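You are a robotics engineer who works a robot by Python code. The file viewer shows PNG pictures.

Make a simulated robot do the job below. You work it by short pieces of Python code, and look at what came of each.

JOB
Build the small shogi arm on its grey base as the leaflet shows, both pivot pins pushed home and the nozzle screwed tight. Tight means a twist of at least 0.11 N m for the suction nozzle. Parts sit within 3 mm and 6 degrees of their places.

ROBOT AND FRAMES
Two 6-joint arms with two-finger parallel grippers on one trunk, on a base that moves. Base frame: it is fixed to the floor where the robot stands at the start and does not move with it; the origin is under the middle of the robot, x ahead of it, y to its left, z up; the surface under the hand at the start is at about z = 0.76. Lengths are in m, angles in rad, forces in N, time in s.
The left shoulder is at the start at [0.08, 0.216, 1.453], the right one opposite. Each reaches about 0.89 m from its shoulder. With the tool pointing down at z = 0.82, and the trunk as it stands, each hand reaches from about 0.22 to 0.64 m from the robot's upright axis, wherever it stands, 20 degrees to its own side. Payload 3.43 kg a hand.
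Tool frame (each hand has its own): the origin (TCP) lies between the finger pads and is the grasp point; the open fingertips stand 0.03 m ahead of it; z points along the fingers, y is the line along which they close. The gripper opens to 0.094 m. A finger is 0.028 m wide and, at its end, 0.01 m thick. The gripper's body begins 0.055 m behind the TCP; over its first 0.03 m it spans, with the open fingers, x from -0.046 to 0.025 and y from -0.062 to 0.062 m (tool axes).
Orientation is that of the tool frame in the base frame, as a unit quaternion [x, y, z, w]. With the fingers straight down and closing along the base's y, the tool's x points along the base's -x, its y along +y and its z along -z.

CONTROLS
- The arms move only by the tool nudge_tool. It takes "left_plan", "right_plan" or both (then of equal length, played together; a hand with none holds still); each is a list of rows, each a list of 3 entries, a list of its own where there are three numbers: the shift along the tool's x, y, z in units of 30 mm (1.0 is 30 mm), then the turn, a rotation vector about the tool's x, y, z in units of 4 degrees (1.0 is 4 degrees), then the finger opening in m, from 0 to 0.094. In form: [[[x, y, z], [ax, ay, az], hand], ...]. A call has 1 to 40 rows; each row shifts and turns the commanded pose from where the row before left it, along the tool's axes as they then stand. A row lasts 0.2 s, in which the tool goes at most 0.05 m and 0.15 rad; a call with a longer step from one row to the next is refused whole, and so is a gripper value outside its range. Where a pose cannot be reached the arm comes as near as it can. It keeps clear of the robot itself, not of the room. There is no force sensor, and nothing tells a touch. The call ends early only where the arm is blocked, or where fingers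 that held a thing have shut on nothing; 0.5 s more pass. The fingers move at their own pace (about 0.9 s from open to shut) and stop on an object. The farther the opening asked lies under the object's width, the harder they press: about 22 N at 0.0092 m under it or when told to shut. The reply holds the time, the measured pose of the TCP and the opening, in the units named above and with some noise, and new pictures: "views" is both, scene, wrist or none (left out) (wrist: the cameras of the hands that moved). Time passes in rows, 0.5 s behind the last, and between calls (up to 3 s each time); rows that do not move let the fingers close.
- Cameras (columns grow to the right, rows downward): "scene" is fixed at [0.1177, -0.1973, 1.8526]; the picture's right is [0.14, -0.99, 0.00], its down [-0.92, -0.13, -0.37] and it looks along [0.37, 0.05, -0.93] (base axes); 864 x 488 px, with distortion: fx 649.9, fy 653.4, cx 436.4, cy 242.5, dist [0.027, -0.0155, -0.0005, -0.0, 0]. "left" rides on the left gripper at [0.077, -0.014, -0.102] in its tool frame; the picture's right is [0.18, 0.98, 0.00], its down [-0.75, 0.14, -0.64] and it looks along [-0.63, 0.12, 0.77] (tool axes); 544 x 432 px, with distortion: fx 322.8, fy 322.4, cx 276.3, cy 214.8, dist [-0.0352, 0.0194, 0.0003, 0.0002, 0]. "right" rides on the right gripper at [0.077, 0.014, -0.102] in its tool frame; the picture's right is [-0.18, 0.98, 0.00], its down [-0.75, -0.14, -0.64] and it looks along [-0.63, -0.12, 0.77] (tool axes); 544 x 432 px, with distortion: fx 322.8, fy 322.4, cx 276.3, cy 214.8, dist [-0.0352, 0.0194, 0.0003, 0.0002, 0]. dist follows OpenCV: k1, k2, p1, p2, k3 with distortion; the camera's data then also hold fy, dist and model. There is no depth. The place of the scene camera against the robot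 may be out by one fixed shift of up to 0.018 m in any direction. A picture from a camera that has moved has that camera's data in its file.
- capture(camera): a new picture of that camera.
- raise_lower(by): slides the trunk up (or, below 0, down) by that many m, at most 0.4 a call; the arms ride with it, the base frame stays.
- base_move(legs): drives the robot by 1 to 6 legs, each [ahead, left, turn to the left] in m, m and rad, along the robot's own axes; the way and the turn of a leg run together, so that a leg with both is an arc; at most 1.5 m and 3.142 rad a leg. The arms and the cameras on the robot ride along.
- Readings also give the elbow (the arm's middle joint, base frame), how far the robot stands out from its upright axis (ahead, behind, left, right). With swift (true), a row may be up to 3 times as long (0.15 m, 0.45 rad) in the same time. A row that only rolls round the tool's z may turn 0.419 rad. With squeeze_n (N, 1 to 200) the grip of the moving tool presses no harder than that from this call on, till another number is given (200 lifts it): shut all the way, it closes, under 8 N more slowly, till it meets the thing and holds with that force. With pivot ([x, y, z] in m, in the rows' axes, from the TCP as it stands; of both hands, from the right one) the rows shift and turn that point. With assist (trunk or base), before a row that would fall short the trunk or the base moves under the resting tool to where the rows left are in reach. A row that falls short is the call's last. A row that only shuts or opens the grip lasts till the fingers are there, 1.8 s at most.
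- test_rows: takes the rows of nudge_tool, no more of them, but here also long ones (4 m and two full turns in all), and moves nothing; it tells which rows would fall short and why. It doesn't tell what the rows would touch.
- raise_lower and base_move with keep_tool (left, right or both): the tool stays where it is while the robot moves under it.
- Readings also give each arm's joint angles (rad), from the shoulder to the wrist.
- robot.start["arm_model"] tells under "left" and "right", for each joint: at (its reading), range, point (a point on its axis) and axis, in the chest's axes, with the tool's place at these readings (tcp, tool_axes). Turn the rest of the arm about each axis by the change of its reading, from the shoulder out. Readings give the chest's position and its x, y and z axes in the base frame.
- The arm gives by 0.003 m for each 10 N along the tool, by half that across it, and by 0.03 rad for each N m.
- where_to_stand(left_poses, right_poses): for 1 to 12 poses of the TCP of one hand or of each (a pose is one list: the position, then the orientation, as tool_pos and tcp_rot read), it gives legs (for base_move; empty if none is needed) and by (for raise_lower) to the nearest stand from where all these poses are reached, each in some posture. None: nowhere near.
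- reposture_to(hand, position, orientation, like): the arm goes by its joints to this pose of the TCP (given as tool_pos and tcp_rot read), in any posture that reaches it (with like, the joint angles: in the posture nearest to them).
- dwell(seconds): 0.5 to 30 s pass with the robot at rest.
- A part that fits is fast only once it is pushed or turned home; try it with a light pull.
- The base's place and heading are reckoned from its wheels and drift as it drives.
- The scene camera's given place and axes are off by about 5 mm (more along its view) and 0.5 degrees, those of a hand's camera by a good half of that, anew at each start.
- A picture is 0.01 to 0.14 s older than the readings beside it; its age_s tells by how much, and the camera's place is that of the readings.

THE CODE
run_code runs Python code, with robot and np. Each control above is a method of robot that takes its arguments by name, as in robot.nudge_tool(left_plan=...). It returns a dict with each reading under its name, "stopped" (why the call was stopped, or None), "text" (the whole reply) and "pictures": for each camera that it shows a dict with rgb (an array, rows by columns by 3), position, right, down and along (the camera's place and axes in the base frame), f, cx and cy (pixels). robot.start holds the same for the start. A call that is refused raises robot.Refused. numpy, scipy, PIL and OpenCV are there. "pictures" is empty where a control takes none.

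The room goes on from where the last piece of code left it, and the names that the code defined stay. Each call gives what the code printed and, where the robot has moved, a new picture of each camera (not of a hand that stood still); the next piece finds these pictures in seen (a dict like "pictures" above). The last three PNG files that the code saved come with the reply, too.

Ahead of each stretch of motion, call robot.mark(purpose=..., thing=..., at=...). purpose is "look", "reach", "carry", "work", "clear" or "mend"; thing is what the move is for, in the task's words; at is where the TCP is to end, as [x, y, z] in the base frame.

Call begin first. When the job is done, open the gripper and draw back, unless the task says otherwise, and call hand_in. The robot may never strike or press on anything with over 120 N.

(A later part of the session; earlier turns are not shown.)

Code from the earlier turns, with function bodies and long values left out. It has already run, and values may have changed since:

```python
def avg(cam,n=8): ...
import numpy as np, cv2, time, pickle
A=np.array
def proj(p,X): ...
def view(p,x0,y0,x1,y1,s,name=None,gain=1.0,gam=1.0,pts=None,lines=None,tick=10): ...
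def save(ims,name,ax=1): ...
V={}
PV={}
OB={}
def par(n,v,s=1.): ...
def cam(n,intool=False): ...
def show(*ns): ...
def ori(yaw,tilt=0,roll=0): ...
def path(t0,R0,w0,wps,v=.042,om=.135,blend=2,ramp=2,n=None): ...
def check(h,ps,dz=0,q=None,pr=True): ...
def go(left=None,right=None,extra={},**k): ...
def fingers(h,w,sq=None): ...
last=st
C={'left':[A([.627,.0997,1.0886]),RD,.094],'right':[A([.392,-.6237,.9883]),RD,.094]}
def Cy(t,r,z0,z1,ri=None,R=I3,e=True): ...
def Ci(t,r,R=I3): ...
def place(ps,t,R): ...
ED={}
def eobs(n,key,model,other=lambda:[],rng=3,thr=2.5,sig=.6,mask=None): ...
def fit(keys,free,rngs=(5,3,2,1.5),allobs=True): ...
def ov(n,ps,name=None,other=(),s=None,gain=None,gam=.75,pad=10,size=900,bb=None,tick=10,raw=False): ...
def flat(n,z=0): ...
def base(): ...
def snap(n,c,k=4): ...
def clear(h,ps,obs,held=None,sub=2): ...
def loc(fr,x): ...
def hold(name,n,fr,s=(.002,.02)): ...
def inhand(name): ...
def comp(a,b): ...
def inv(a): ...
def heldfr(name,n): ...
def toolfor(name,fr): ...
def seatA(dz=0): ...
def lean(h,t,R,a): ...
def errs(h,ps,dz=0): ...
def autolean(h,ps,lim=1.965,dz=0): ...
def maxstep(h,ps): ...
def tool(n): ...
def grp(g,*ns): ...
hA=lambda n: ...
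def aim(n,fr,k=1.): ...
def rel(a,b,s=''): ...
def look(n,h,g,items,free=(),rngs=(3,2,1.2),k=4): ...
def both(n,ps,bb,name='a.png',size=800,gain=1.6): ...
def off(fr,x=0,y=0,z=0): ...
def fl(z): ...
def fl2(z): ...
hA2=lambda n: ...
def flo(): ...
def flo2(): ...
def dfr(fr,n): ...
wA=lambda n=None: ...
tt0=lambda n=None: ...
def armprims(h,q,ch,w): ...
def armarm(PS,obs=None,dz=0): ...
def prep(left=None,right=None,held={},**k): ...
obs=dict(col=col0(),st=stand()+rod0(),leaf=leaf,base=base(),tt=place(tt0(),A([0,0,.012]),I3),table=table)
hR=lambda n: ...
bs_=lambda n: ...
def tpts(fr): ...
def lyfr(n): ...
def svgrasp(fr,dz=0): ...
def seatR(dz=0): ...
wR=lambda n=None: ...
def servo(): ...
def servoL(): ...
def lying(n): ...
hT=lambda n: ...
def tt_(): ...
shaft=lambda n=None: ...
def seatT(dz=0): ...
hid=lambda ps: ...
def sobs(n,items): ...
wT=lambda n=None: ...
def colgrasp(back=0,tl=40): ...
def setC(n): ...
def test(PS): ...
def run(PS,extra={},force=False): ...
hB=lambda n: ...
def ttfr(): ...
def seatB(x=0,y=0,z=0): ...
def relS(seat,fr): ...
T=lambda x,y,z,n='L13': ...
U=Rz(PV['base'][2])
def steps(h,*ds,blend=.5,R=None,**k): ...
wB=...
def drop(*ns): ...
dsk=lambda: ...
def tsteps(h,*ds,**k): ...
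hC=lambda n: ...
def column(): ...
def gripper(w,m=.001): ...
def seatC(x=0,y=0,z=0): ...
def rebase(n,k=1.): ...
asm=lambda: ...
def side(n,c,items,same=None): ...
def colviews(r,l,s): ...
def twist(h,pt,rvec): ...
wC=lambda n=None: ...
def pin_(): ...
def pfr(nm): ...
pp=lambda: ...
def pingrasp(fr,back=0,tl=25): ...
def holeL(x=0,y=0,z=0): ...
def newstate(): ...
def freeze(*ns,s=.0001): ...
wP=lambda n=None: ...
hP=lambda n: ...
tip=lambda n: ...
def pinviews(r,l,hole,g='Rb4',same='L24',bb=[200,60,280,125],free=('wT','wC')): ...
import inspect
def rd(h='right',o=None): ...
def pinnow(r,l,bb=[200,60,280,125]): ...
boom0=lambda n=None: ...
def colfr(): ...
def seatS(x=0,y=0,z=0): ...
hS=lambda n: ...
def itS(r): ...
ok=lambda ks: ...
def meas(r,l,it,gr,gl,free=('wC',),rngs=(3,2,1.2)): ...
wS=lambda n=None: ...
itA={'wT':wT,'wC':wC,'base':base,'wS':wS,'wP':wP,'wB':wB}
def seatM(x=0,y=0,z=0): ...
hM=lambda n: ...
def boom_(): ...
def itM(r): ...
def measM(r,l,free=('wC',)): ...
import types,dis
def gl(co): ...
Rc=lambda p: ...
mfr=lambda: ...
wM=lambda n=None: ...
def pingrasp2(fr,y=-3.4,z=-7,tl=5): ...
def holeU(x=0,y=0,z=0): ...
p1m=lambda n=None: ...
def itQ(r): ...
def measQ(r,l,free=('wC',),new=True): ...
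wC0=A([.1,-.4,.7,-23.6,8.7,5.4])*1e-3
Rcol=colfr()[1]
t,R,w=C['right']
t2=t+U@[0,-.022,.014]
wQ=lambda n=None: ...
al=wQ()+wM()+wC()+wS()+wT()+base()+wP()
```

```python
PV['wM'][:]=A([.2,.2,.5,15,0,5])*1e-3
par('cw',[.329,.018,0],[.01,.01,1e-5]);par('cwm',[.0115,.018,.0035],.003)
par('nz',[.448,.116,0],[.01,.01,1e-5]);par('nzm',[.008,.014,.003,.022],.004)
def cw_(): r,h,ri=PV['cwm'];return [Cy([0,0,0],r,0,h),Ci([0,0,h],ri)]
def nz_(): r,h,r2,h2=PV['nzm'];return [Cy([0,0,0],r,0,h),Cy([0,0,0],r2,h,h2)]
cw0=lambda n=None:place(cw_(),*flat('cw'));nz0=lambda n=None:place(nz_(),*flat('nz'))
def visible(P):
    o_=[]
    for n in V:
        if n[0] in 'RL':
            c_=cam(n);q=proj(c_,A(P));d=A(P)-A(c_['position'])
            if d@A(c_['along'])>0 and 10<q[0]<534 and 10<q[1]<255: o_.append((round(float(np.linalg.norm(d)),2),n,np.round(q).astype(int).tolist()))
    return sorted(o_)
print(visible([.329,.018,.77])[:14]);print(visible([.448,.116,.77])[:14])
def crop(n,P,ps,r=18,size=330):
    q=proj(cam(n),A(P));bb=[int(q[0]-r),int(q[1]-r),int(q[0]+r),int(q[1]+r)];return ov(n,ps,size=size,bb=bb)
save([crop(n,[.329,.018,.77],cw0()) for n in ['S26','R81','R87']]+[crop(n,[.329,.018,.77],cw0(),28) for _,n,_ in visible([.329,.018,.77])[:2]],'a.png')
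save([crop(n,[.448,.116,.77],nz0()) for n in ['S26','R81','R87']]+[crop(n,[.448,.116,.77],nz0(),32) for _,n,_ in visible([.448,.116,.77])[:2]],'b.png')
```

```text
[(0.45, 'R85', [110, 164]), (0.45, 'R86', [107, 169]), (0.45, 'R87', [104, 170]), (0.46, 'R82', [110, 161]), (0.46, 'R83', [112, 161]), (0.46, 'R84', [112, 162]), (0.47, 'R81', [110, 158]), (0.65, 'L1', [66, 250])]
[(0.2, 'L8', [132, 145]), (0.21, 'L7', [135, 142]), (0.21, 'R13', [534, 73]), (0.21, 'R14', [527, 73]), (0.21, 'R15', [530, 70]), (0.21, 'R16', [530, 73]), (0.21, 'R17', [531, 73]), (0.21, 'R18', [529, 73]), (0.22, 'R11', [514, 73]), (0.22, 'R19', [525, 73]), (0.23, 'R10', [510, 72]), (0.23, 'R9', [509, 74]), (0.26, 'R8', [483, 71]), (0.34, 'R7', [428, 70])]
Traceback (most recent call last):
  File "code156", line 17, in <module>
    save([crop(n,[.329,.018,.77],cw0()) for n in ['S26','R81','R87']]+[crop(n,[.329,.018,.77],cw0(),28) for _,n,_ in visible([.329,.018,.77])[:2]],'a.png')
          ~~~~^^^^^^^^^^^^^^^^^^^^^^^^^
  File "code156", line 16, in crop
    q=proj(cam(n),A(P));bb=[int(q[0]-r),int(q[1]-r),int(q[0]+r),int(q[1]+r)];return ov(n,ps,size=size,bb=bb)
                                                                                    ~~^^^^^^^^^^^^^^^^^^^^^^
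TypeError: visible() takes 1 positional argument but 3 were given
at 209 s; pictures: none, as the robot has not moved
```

```python
seenin=visible
import linecache,gc,re
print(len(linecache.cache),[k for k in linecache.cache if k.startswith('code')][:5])
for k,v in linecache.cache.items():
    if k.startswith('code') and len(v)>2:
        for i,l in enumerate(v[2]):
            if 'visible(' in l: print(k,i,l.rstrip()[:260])
print([o_ for o_ in gc.get_objects() if isinstance(o_,types.FunctionType) and o_.__name__=='visible'])
for k,f in list(globals().items()):
    if isinstance(f,types.FunctionType) and f.__globals__ is globals():
        used=set();gl(f.__code__)
        if 'visible' in used or 'crop' in used or 'ok' in used: print(k,used&{'visible','crop','ok'})
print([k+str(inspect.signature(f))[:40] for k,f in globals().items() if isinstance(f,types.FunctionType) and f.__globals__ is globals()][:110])
```

```text
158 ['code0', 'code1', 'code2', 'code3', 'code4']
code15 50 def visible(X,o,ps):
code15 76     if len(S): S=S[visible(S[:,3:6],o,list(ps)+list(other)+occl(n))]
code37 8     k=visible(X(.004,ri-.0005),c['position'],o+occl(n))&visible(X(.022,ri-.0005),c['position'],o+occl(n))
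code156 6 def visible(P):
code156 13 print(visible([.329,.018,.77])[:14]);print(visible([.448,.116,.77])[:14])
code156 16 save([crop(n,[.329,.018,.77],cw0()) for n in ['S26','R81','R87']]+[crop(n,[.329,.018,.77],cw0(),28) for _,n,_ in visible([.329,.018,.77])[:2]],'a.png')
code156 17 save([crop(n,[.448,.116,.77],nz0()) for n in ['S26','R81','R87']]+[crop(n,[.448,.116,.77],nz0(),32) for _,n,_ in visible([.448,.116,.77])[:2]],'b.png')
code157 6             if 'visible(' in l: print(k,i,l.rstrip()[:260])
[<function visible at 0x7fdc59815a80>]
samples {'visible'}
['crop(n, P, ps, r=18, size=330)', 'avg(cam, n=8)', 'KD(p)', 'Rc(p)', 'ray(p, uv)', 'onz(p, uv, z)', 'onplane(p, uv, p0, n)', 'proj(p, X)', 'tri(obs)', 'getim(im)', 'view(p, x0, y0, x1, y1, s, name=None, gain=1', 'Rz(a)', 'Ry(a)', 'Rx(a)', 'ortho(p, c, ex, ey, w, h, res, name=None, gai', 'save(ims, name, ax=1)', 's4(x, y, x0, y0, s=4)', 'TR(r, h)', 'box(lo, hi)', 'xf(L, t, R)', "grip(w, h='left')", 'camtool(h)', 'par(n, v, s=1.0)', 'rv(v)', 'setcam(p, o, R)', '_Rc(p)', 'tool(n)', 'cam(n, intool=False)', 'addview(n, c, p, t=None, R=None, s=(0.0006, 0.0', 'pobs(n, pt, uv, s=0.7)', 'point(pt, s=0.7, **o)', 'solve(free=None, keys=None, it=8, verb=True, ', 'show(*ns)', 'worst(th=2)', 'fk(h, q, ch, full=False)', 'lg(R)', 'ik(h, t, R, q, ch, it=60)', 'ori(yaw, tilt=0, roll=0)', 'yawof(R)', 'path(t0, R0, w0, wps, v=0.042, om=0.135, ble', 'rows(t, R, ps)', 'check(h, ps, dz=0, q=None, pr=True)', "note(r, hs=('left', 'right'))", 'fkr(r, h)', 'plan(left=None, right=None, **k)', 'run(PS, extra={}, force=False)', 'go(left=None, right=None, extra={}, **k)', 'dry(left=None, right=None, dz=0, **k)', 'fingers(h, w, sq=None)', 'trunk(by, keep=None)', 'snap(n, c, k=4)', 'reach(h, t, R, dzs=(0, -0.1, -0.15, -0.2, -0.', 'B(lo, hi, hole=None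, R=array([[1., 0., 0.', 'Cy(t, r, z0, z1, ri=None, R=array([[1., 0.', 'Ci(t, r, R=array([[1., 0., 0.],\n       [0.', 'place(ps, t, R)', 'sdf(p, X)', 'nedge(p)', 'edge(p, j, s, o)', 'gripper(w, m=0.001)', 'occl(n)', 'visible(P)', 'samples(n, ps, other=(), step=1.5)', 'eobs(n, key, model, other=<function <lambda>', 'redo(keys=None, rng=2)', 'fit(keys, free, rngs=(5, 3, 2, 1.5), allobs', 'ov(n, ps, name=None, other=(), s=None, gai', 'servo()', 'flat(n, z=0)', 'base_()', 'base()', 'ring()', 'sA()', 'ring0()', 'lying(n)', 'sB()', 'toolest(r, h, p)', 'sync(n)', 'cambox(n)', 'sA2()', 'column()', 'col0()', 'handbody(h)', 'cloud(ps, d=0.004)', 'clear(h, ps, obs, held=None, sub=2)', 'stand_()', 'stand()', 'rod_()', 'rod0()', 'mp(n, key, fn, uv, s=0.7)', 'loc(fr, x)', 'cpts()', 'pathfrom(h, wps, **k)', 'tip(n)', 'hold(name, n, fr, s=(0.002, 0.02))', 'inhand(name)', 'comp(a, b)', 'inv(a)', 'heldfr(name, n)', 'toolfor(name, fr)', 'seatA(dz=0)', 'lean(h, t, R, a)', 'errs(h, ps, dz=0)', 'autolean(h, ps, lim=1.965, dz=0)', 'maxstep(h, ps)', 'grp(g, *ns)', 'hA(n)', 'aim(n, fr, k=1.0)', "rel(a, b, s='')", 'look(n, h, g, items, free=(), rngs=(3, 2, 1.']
at 209 s; pictures: none, as the robot has not moved
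```

```python
def src(name):
    o_=None
    for k in sorted([k for k in linecache.cache if re.fullmatch(r'code\d+',k)],key=lambda k:int(k[4:])):
        L_=linecache.cache[k][2]
        for i,l in enumerate(L_):
            if l.startswith('def '+name+'('):
                j=i+1
                while j<len(L_) and L_[j].startswith(' '): j+=1
                o_=(o_ or [])+[''.join(L_[i:j])]
    return o_
exec(src('visible')[0],globals());print(src('visible')[0])
for n in ['go','fingers','trunk','path','plan','check','gripper','handbody','armarm','test','autolean','eobs','occl','ik']: print(src(n)[-1])
print(len(src('crop')),src('ok'),len(src('meas')),len(src('rd')),len(src('gl')))
save([crop(n,[.329,.018,.77],cw0()) for n in ['S26','R81','R87','L1']],'a.png')
save([crop(n,[.448,.116,.77],nz0()) for n in ['S26','R81','R87']]+[crop(n,[.448,.116,.77],nz0(),30) for n in ['L8','R10']],'b.png')
```

```text
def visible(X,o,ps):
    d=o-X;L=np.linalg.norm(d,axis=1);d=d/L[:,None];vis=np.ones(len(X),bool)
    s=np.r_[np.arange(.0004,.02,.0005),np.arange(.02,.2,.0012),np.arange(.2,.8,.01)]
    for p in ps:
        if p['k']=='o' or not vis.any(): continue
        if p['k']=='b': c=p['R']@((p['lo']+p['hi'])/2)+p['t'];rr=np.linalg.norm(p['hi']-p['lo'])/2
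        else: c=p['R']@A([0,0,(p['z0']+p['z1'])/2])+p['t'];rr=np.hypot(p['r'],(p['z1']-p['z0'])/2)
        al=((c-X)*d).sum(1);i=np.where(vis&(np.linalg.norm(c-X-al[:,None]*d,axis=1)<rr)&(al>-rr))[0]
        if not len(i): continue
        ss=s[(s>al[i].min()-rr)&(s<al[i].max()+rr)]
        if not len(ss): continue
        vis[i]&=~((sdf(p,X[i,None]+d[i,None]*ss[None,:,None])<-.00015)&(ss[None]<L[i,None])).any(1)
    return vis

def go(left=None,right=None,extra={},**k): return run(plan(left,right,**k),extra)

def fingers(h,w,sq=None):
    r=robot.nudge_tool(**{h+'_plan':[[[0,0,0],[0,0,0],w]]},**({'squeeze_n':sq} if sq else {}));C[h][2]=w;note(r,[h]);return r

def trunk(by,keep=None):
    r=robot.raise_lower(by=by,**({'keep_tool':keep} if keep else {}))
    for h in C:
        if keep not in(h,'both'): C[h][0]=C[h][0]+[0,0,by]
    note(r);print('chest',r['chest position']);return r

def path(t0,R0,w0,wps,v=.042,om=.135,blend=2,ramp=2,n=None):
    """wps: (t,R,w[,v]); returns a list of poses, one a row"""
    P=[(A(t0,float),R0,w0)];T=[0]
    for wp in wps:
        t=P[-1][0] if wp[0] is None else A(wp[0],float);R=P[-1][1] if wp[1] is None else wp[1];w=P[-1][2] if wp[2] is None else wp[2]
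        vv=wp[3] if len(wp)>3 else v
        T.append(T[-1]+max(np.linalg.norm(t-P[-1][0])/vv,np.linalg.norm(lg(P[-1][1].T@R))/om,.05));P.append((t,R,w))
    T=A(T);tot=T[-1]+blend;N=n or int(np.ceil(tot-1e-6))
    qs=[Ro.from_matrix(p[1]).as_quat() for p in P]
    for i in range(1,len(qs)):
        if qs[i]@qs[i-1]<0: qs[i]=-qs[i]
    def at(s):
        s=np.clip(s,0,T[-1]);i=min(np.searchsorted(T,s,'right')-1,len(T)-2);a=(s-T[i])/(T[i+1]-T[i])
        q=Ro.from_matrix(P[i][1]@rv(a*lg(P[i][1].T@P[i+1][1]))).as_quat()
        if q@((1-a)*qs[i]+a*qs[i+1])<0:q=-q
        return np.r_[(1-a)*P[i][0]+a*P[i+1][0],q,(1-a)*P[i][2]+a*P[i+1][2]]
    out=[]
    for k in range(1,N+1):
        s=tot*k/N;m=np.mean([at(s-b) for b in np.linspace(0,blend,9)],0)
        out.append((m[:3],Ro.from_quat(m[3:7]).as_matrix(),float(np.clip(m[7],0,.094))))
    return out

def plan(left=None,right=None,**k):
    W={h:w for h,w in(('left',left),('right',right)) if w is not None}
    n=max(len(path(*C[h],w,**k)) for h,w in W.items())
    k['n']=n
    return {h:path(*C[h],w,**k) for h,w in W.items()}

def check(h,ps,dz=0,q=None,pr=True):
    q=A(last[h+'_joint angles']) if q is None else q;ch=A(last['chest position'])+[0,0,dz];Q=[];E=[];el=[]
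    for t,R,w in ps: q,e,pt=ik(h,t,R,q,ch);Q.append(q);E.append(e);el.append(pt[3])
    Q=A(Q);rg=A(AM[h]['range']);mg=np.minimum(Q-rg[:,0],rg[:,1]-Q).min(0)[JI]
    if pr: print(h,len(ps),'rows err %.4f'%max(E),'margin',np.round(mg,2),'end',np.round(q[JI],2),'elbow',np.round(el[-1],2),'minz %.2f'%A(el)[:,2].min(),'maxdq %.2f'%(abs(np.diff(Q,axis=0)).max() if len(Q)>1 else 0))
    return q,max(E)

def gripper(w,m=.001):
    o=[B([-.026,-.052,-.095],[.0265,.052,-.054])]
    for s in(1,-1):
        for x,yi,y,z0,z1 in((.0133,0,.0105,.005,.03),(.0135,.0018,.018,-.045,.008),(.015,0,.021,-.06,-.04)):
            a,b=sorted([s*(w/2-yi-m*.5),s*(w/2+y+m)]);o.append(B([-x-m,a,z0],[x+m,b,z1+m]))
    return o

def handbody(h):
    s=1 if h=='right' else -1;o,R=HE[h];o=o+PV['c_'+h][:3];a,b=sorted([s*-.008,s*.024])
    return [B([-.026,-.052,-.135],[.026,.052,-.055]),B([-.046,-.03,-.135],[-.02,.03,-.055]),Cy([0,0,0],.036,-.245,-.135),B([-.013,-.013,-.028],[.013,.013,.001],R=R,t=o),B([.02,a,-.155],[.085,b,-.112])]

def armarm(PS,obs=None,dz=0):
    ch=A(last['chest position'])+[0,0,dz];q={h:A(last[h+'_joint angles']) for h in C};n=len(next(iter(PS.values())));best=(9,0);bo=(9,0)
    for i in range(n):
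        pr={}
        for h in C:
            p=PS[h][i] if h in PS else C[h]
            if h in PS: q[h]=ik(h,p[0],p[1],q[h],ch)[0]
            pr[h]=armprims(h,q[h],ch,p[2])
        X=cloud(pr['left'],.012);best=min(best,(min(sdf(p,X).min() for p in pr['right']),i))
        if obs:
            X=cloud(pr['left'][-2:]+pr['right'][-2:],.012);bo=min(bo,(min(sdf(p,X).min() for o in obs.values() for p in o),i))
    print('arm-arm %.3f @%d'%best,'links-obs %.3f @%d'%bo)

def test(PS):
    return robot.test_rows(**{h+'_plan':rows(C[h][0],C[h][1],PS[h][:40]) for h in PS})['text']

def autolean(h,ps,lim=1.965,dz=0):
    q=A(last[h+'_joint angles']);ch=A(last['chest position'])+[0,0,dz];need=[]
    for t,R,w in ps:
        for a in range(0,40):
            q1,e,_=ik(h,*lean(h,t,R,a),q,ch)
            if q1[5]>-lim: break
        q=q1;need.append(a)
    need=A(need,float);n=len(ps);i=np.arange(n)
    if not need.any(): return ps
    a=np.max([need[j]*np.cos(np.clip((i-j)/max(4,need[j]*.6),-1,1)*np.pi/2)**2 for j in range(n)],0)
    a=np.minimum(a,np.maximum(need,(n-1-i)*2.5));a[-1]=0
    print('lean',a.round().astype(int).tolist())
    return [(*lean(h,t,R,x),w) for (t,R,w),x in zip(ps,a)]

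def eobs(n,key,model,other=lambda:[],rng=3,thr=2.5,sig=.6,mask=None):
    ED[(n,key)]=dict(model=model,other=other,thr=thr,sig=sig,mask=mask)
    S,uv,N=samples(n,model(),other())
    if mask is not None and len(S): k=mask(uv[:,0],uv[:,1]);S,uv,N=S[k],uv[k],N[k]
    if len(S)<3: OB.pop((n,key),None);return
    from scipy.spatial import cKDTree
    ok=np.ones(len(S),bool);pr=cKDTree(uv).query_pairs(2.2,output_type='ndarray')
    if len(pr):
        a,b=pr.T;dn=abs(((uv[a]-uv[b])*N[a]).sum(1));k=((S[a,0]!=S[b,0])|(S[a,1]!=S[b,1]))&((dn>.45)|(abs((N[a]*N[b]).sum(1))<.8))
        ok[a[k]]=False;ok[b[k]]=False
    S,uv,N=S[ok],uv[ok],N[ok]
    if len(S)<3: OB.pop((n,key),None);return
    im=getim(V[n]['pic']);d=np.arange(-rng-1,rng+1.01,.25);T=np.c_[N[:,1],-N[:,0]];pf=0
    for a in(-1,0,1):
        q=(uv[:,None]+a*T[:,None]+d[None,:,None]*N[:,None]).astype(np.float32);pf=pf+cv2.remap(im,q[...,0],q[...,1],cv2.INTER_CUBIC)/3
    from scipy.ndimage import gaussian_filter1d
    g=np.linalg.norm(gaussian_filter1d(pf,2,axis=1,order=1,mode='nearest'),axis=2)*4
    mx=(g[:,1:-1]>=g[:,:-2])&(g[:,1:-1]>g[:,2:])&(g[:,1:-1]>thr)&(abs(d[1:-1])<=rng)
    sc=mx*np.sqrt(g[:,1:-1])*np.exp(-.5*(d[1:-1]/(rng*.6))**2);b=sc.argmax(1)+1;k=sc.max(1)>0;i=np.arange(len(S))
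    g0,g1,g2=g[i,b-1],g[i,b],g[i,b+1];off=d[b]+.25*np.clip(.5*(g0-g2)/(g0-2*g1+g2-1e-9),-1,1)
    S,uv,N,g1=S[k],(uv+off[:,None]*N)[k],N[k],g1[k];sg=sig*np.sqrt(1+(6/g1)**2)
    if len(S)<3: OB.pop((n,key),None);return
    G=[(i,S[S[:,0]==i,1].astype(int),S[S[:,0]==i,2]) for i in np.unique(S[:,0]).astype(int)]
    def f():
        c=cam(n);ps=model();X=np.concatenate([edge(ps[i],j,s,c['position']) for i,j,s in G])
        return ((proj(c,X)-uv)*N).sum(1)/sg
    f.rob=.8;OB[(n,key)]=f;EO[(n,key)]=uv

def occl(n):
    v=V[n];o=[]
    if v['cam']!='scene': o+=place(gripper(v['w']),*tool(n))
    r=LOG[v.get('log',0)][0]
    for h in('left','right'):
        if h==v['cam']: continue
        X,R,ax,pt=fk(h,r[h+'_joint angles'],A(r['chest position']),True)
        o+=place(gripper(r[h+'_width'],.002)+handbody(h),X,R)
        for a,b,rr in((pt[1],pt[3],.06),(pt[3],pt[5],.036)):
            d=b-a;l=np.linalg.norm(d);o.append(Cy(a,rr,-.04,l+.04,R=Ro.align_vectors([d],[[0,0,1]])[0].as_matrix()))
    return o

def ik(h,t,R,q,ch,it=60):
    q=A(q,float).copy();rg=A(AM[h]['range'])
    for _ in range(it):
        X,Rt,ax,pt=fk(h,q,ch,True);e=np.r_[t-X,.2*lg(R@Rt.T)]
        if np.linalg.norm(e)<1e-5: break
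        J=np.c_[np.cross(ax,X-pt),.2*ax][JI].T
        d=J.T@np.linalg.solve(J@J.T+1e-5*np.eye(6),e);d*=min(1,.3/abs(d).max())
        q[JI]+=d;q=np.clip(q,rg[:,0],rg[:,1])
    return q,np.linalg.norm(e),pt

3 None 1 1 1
at 209 s; pictures: a.png, b.png
```

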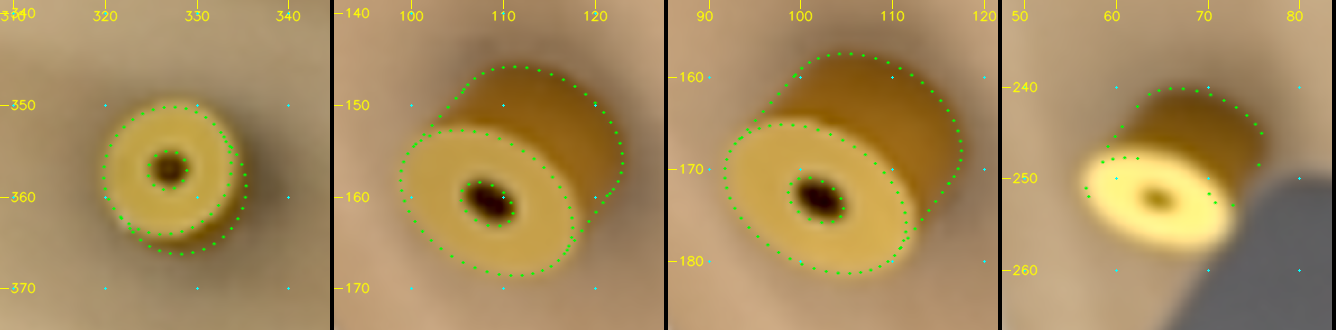

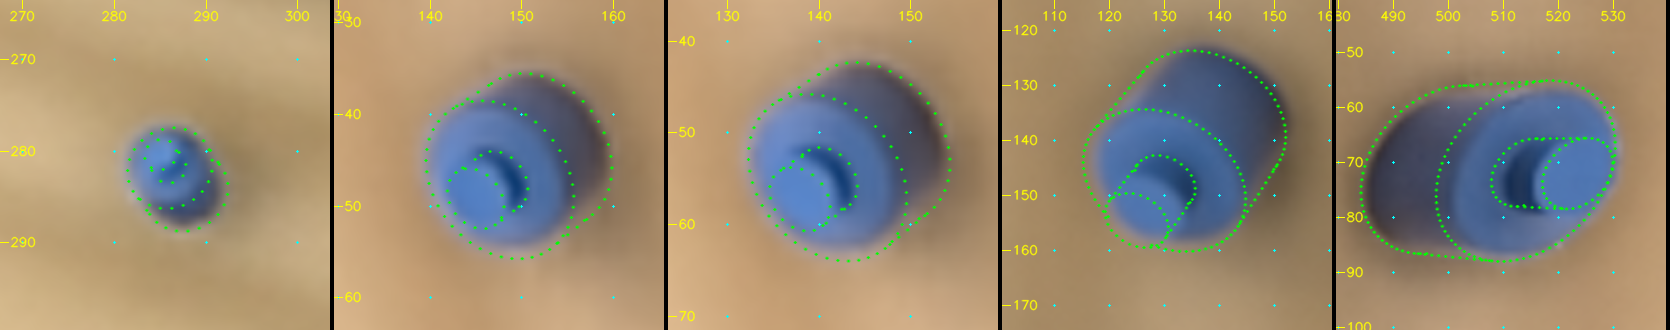

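```python
PV['nzm'][:]=[.0075,.016,.003,.021]
ks=[]
for n in ['S26','R81','R87','L1']: eobs(n,'cw',cw0);ks.append((n,'cw'))
for n in ['S26','R81','R87','L8','R10']: eobs(n,'nz',nz0);ks.append((n,'nz'))
fit(ks,['cw','cwm','nz','nzm'],(2,1.5,1.),False);show('cw','cwm','nz','nzm')
save([crop(n,[.448,.116,.77],nz0()) for n in ['S26','R81','R87']]+[crop(n,[.448,.116,.77],nz0(),30) for n in ['L8','R10']],'b.png')
pl=avg('scene',16);view(pl,470,150,720,260,7,'a.png',gain=1.7,tick=50)
print(obs['leaf'])
```

```text
rms 0.38 n 471 N 13
cw [329.5  17.8   0. ] +- [0.1 0.1 0. ]
cwm [11.9 17.6  3. ] +- [0.1 0.2 0.2]
nz [448.4 116.2   0. ] +- [0.1 0.  0. ]
nzm [ 7.2 16.1  3.2 21.7] +- [0.  0.1 0.1 0.3]
[{'k': 'b', 'lo': array([-0.422,  0.   , -0.004]), 'hi': array([0.   , 0.302, 0.002]), 'hole': None, 'R': array([[-0.1398,  0.4951, -0.8575],
       [-0.9902, -0.0699,  0.1211],
       [ 0.    ,  0.866 ,  0.5   ]]), 't': array([ 0.6003, -0.5976,  0.7648]), 'e': True}]
at 209 s; pictures: b.png, a.png
```

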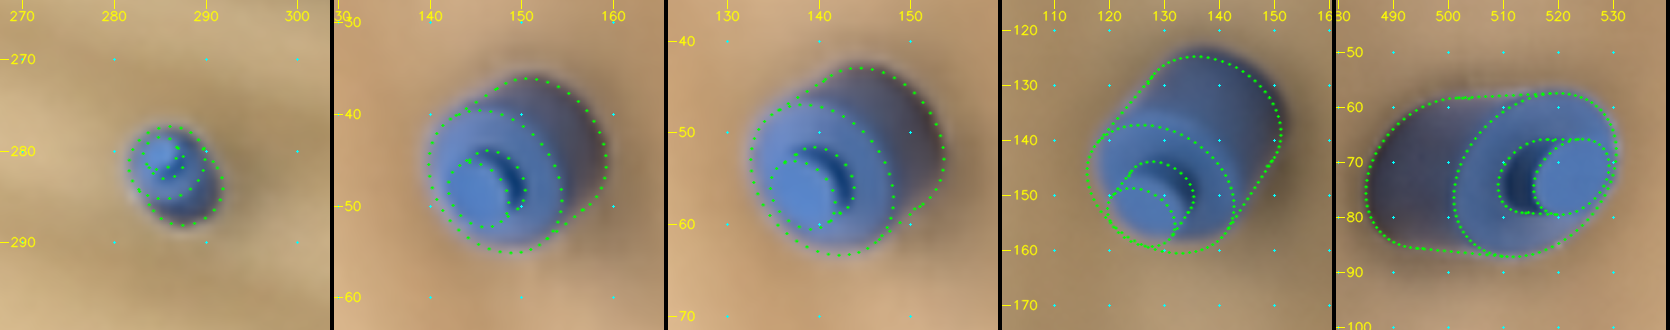

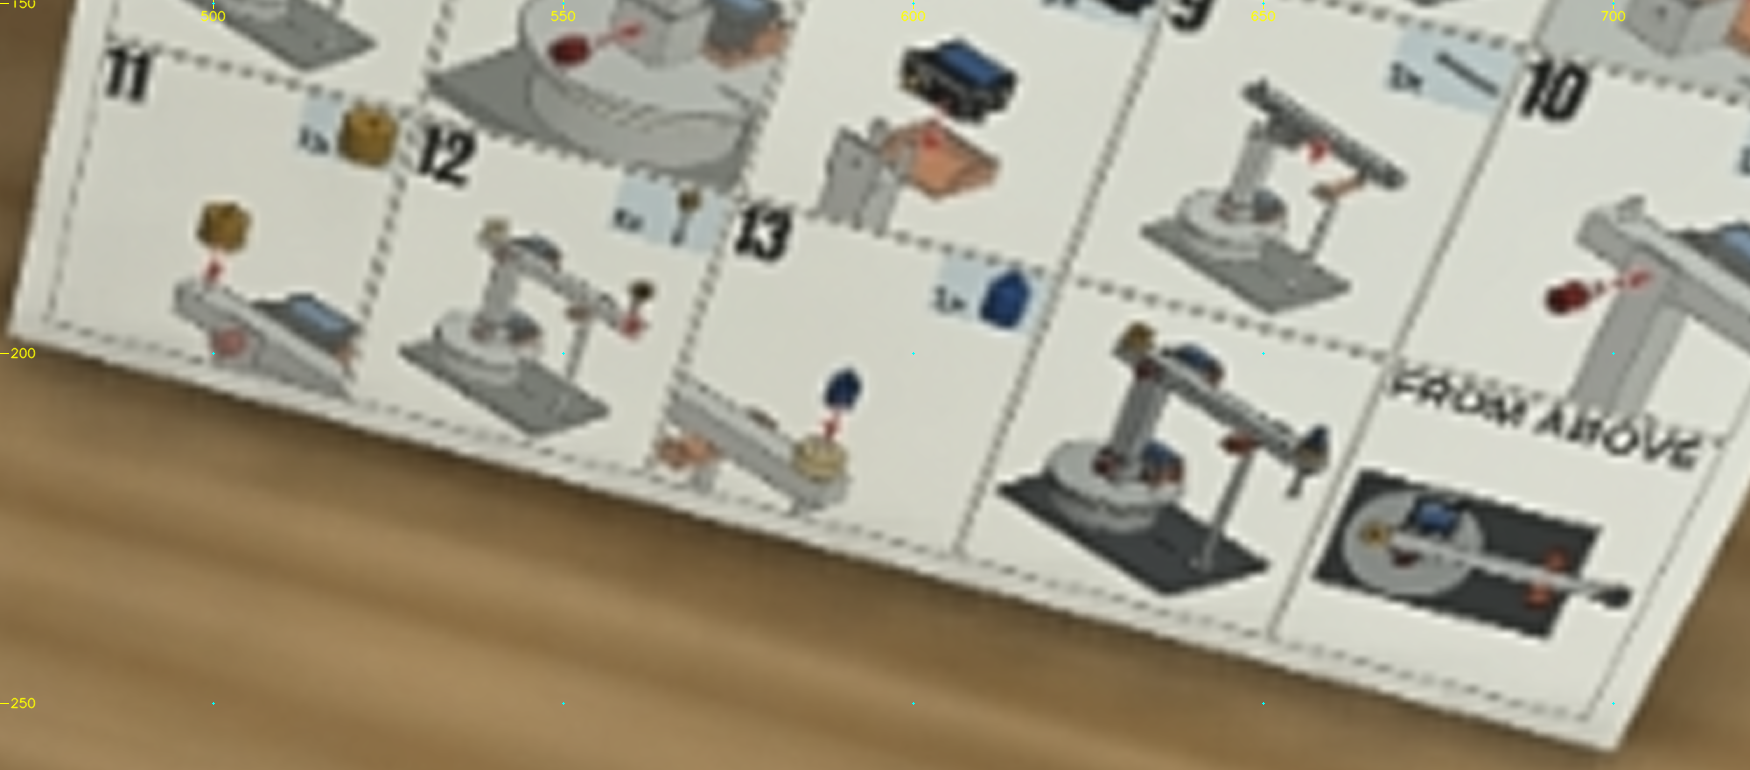

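```python
obs['boom']=wM()[:2];obs['col']=wC()+wS()[:5]+wQ()[:1];obs['small']=cw0()[:1]+nz0()
def pinch(back=0,dv=-.6):
    cf=colfr();R=cf[1]@ori(0,42);return loc(cf,[0,(13.3+dv)*1e-3,.1575])-R@[0,0,.019+back],R
rodfr=lambda:flat('rod',PV['rodz'][0])
gD=(rodfr()[0]+[0,0,.0345],ori(-8));print(gD[0],PV['rod'])
t=C['right'][0];preD=gD[0]+[0,0,.028]
Pr=autolean('right',path(*C['right'],[(A([.475,.06,1.0]),ori(-8,3),.04,.035),(A([.43,-.25,.96]),ori(-8),.044,.048),(preD+[0,.02,.02],None,None,.045),(preD,None,None,.013)]))
pp=aim('L66',pinch(.038))
Pl=path(*C['left'],[(pp[0],pp[1],None,.012)],n=len(Pr)-5)
PS={'right':Pr,'left':[tuple(C['left'])]*5+Pl}
for h in PS: check(h,PS[h]);print(maxstep(h,PS[h]));clear(h,PS[h],obs)
armarm(PS,obs);print(test(PS))
pq=[(*pinch(b),.094) for b in (.038,.02,.01,0)];check('left',pq);clear('left',pq,obs)
```

```text
[ 0.4165 -0.4746  0.8622] [ 0.4165 -0.4746 -0.    ]
right 19 rows err 0.0000 margin [1.19 1.15 0.7  2.82 0.13 2.19] end [ 0.66  0.19  1.4   0.   -1.59 -0.52] elbow [ 0.16 -0.28  1.12] minz 1.11 maxdq 0.15
(np.float64(0.04553627231838339), np.float64(0.007550123844715307))
right clear {'fing-col': (15.0, 0), 'fing-st': (16.9, 17)}
left 19 rows err 0.0000 margin [1.47 1.47 1.01 2.11 0.19 1.24] end [ 0.16  0.57  1.04  0.72 -1.81 -1.76] elbow [0.3  0.25 1.19] minz 1.14 maxdq 0.04
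(np.float64(0.009740379035785432), np.float64(0.03344951353300247))
left clear {'fing-boom': (20.4, 11), 'fing-col': (10.4, 18)}
arm-arm 0.048 @0 links-obs 0.132 @18
every row is in reach
left 4 rows err 0.0000 margin [1.71 1.59 0.92 2.15 0.21 1.22] end [ 0.11  0.56  0.96  0.71 -1.71 -1.79] elbow [0.3  0.24 1.19] minz 1.19 maxdq 0.04
left clear {'fing-col': (3.9, 3), 'fing-boom': (21.8, 2), 'body-boom': (20.6, 3)}
at 209 s; pictures: scene
```

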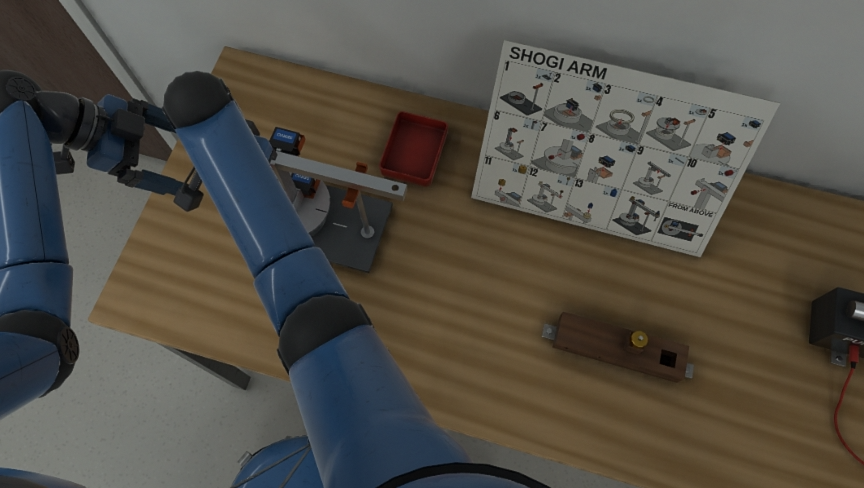

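```python
robot.mark(purpose='reach',thing='rod with gold collar',at=list(gD[0]))
run({'right':Pr})
robot.mark(purpose='reach',thing='upper pivot pin',at=list(pinch()[0]))
PS=prep(left=[(pp[0],pp[1],None,.022)]);run(PS)
newstate()
for k in [k for k in OB if isinstance(k,tuple) and k[1] in('wP','wQ')]: OB.pop(k);ED.pop(k,None)
snap('L67','left');grp('Lp1','L67');snap('S27','scene')
for n in ['L67','S27']: sobs(n,itA)
ks=[(n,k) for n in ['L67','S27'] for k in itA]
PV['g_Lp1'][:]=PV['g_Lw4']*.5
fit(ks,['d_L67','g_Lp1'],(6,4,3),False);fit(ks,['d_L67','g_Lp1','d_S27','wC','wM','wQ'],(2,1.2),False);show('g_Lp1','wC','wM','wQ')
asmb=lambda:wQ()+wM()+wC()+wS()+wT()+base()+wP()+wB()
rel(pinch(),tool('L67'),'tool vs pinch')
ov('L67',asmb(),'a.png',size=1500,bb=[100,0,460,290]);both('S27',asmb(),[220,115,420,245],name='b.png',size=950)
```

```text
right cmd [ 0.4165 -0.4746  0.8902] read-cmd [1.8 0.3 3.4] [ 3.8 -2.3  3.6] fk-cmd [0.9 0.7 4. ] [ 1.5 -2.6  3.8] w 0.0443
left 8 rows err 0.0000 margin [1.48 1.48 1.   2.11 0.19 1.24] end [ 0.16  0.57  1.03  0.72 -1.8  -1.76] elbow [0.3  0.25 1.19] minz 1.14 maxdq 0.08
  step 0.020 0.067
left clear {'fing-boom': (20.4, 3), 'fing-col': (10.4, 7)}
arm-arm 0.295 @0 links-obs 0.132 @7
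left cmd [0.5985 0.1643 1.0121] read-cmd [ 0.7 -3.7 -3.1] [ 2.2  6.1 -4.1] fk-cmd [ 0.3 -3.7 -1.2] [ 2.9  6.9 -4.5] w 0.0927
rms 0.51 n 1100 N 12
rms 0.33 n 1818 N 36
g_Lp1 [ 1.4  1.2 -1.1  0.9 -0.4 -1.8] +- [0.6 0.6 0.6 1.6 1.5 1.6]
wC [ -0.6  -0.1   0.9 -12.2  10.   -4.4] +- [0.3 0.2 0.2 1.  2.3 2.8]
wM [  0.1   0.3  -0.1  20.  -11.2  13.9] +- [0.2 0.1 0.1 3.1 2.5 2.6]
wQ [ 0.3 -0.7 -0.4 24.2  0.  -2.3] +- [ 0.3  0.1  0.2 12.8  0.  16.8]
tool vs pinch mm [  0.2    1.34 -37.64] deg [ 0.17 -0.39 -0.24]
at 216 s; pictures: scene, right, left, a.png, b.png
```

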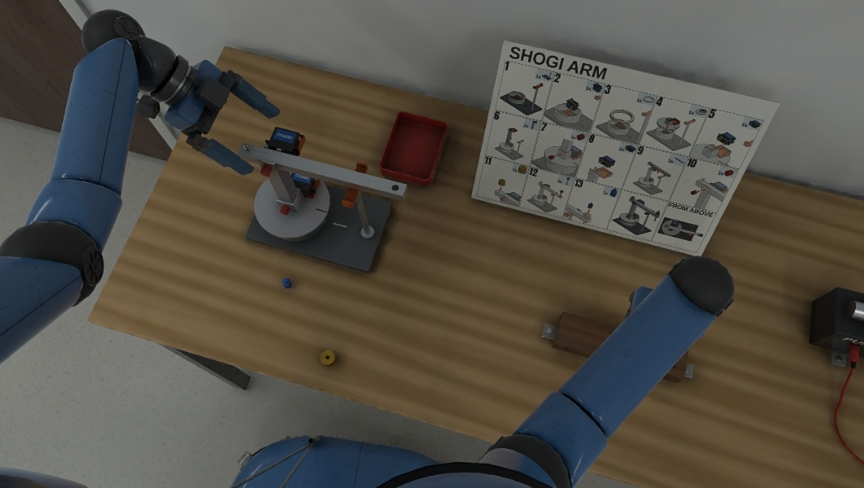

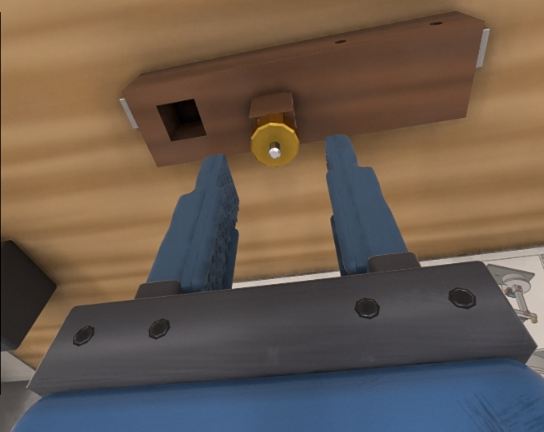

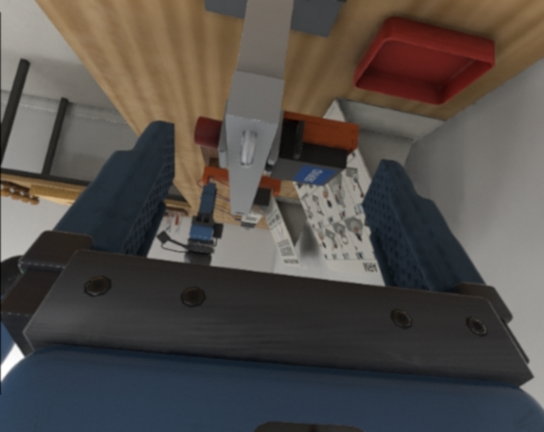

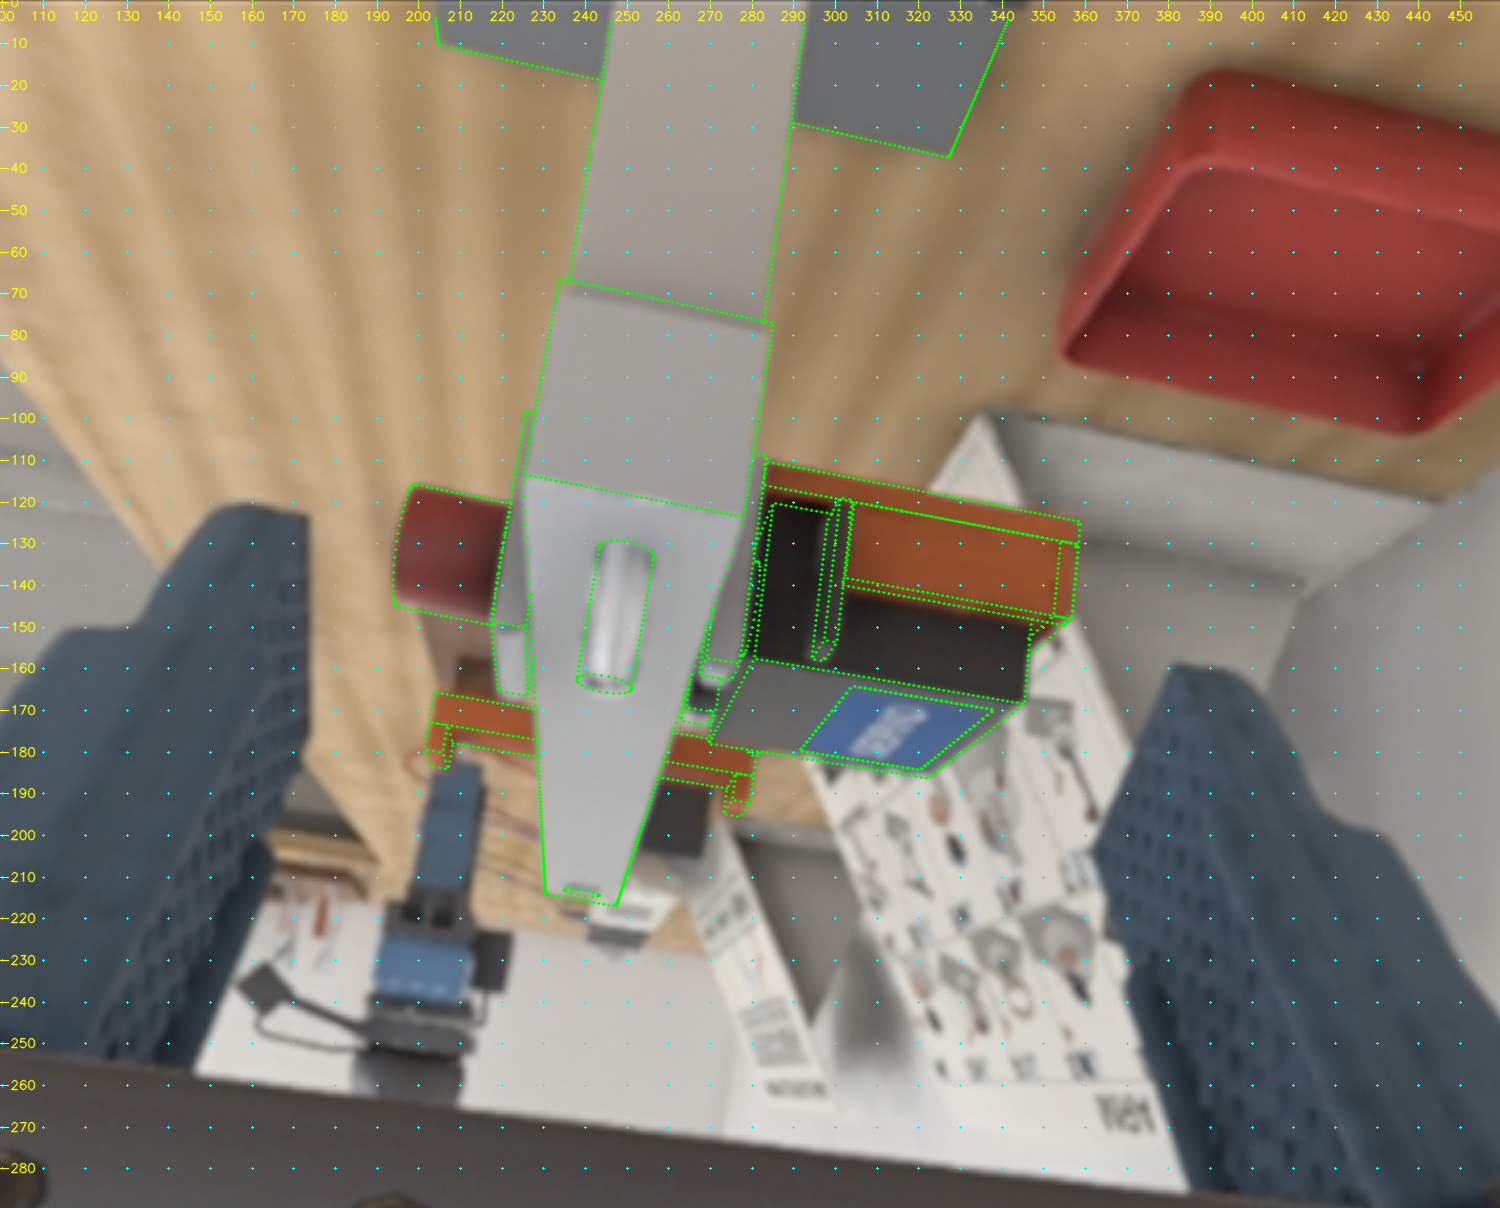

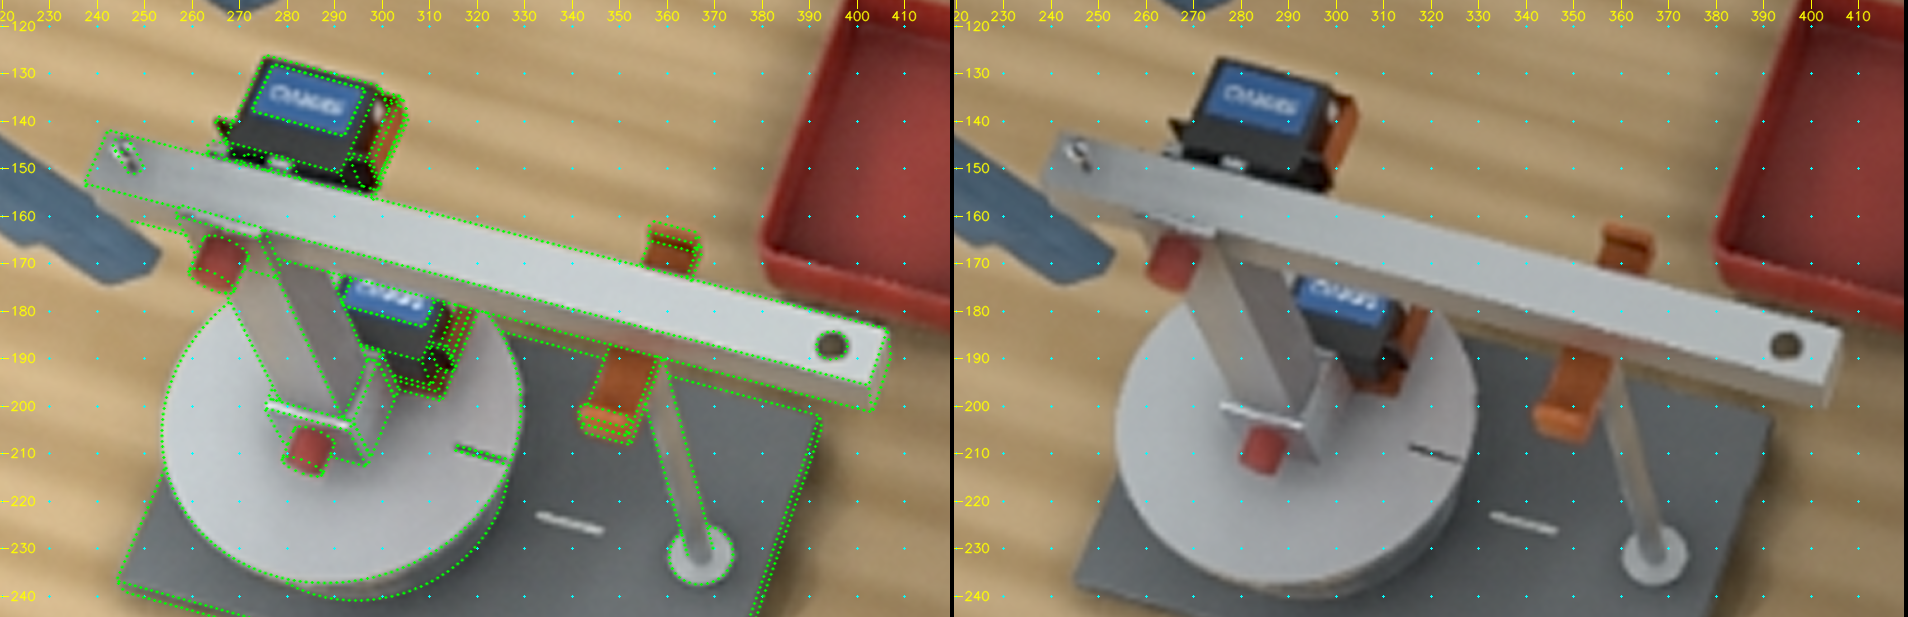

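```python
tg=aim('L67',pinch(0,0));tg=(tg[0],aim('L67',pinch(0,0),.7)[1])
go(left=[(tg[0]-tg[1][:,2]*.012,tg[1],None,.014),(tg[0],None,None,.007)])
snap('L68','left');grp('Lp1','L68');sobs('L68',itA);ks=[('L68',k) for k in itA]
fit(ks,['d_L68'],(5,3,2,1.2),False);e,_=rel(pinch(0,0),tool('L68'),'tool vs pinch')
both('L68',asmb(),[130,60,410,220],size=950)
```

```text
left cmd [0.5937 0.1395 0.9842] read-cmd [ 1.3 -0.8 -5.2] [7.1 3.9 1.1] fk-cmd [-0.1 -1.6 -3.5] [6.3 4.1 1.3] w 0.0927
rms 0.43 n 1074 N 6
tool vs pinch mm [ 2.56 -0.44  0.59] deg [-0.14  0.19 -0.08]
at 217 s; pictures: scene, left, a.png
```

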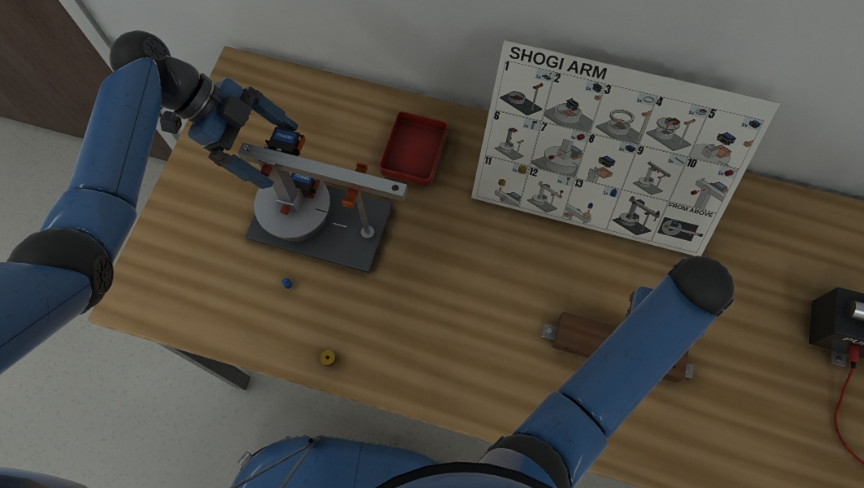

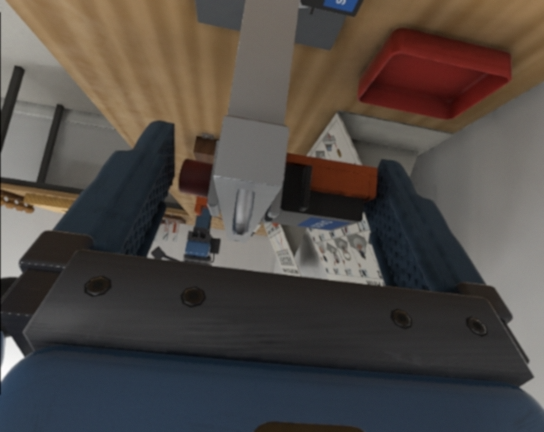

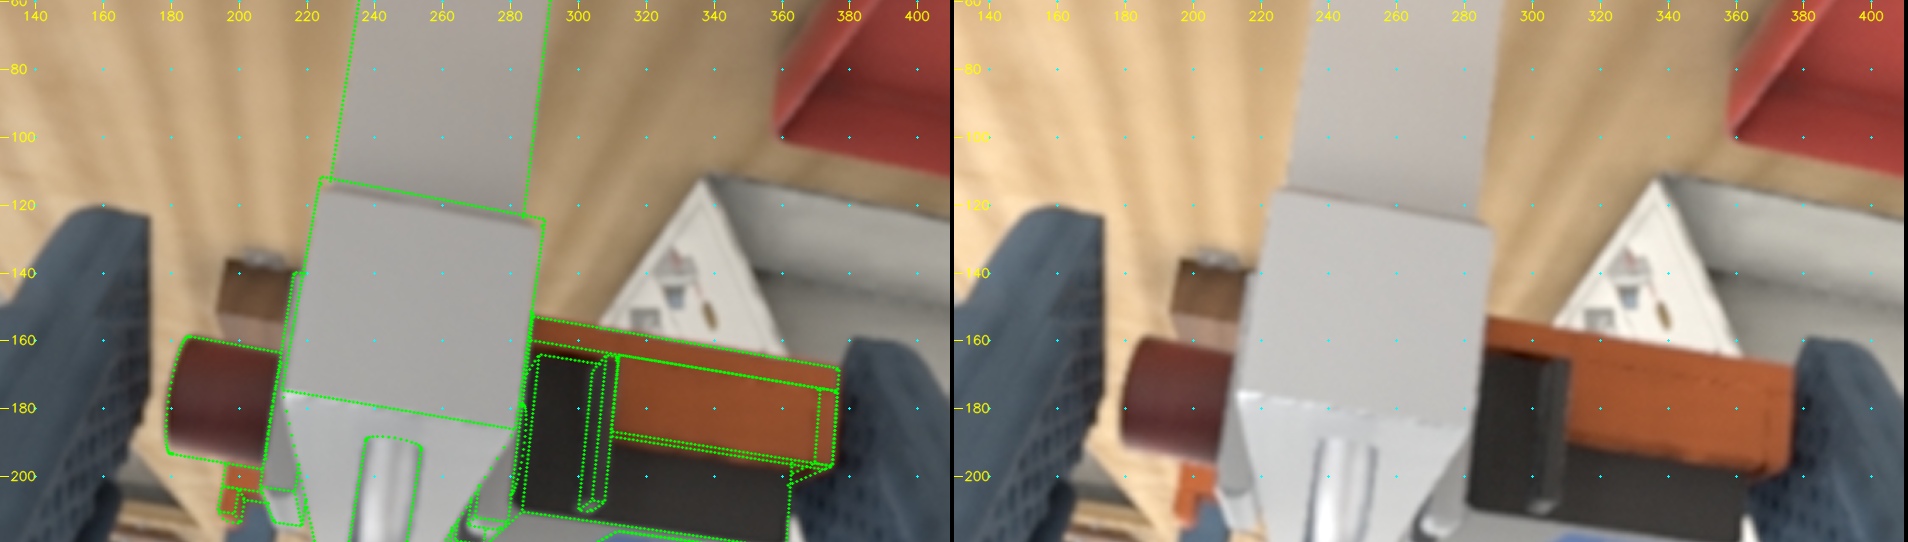

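```python
robot.mark(purpose='work',thing='upper pivot pin',at=list(C['left'][0]))
fingers('left',.068,15)
snap('L69','left');grp('Lp1','L69')
save([view(cam(n),160,110,400,230,7,gain=1.7) for n in ['L68','L69']],'a.png',0)
```

```text
left cmd [0.5937 0.1395 0.9842] read-cmd [ 1.3 -2.1 -3.7] [6.4 0.8 0.7] fk-cmd [ 1.  -1.9 -2.8] [4.6 2.4 2.6] w 0.0809
at 224 s; pictures: scene, left, a.png
```

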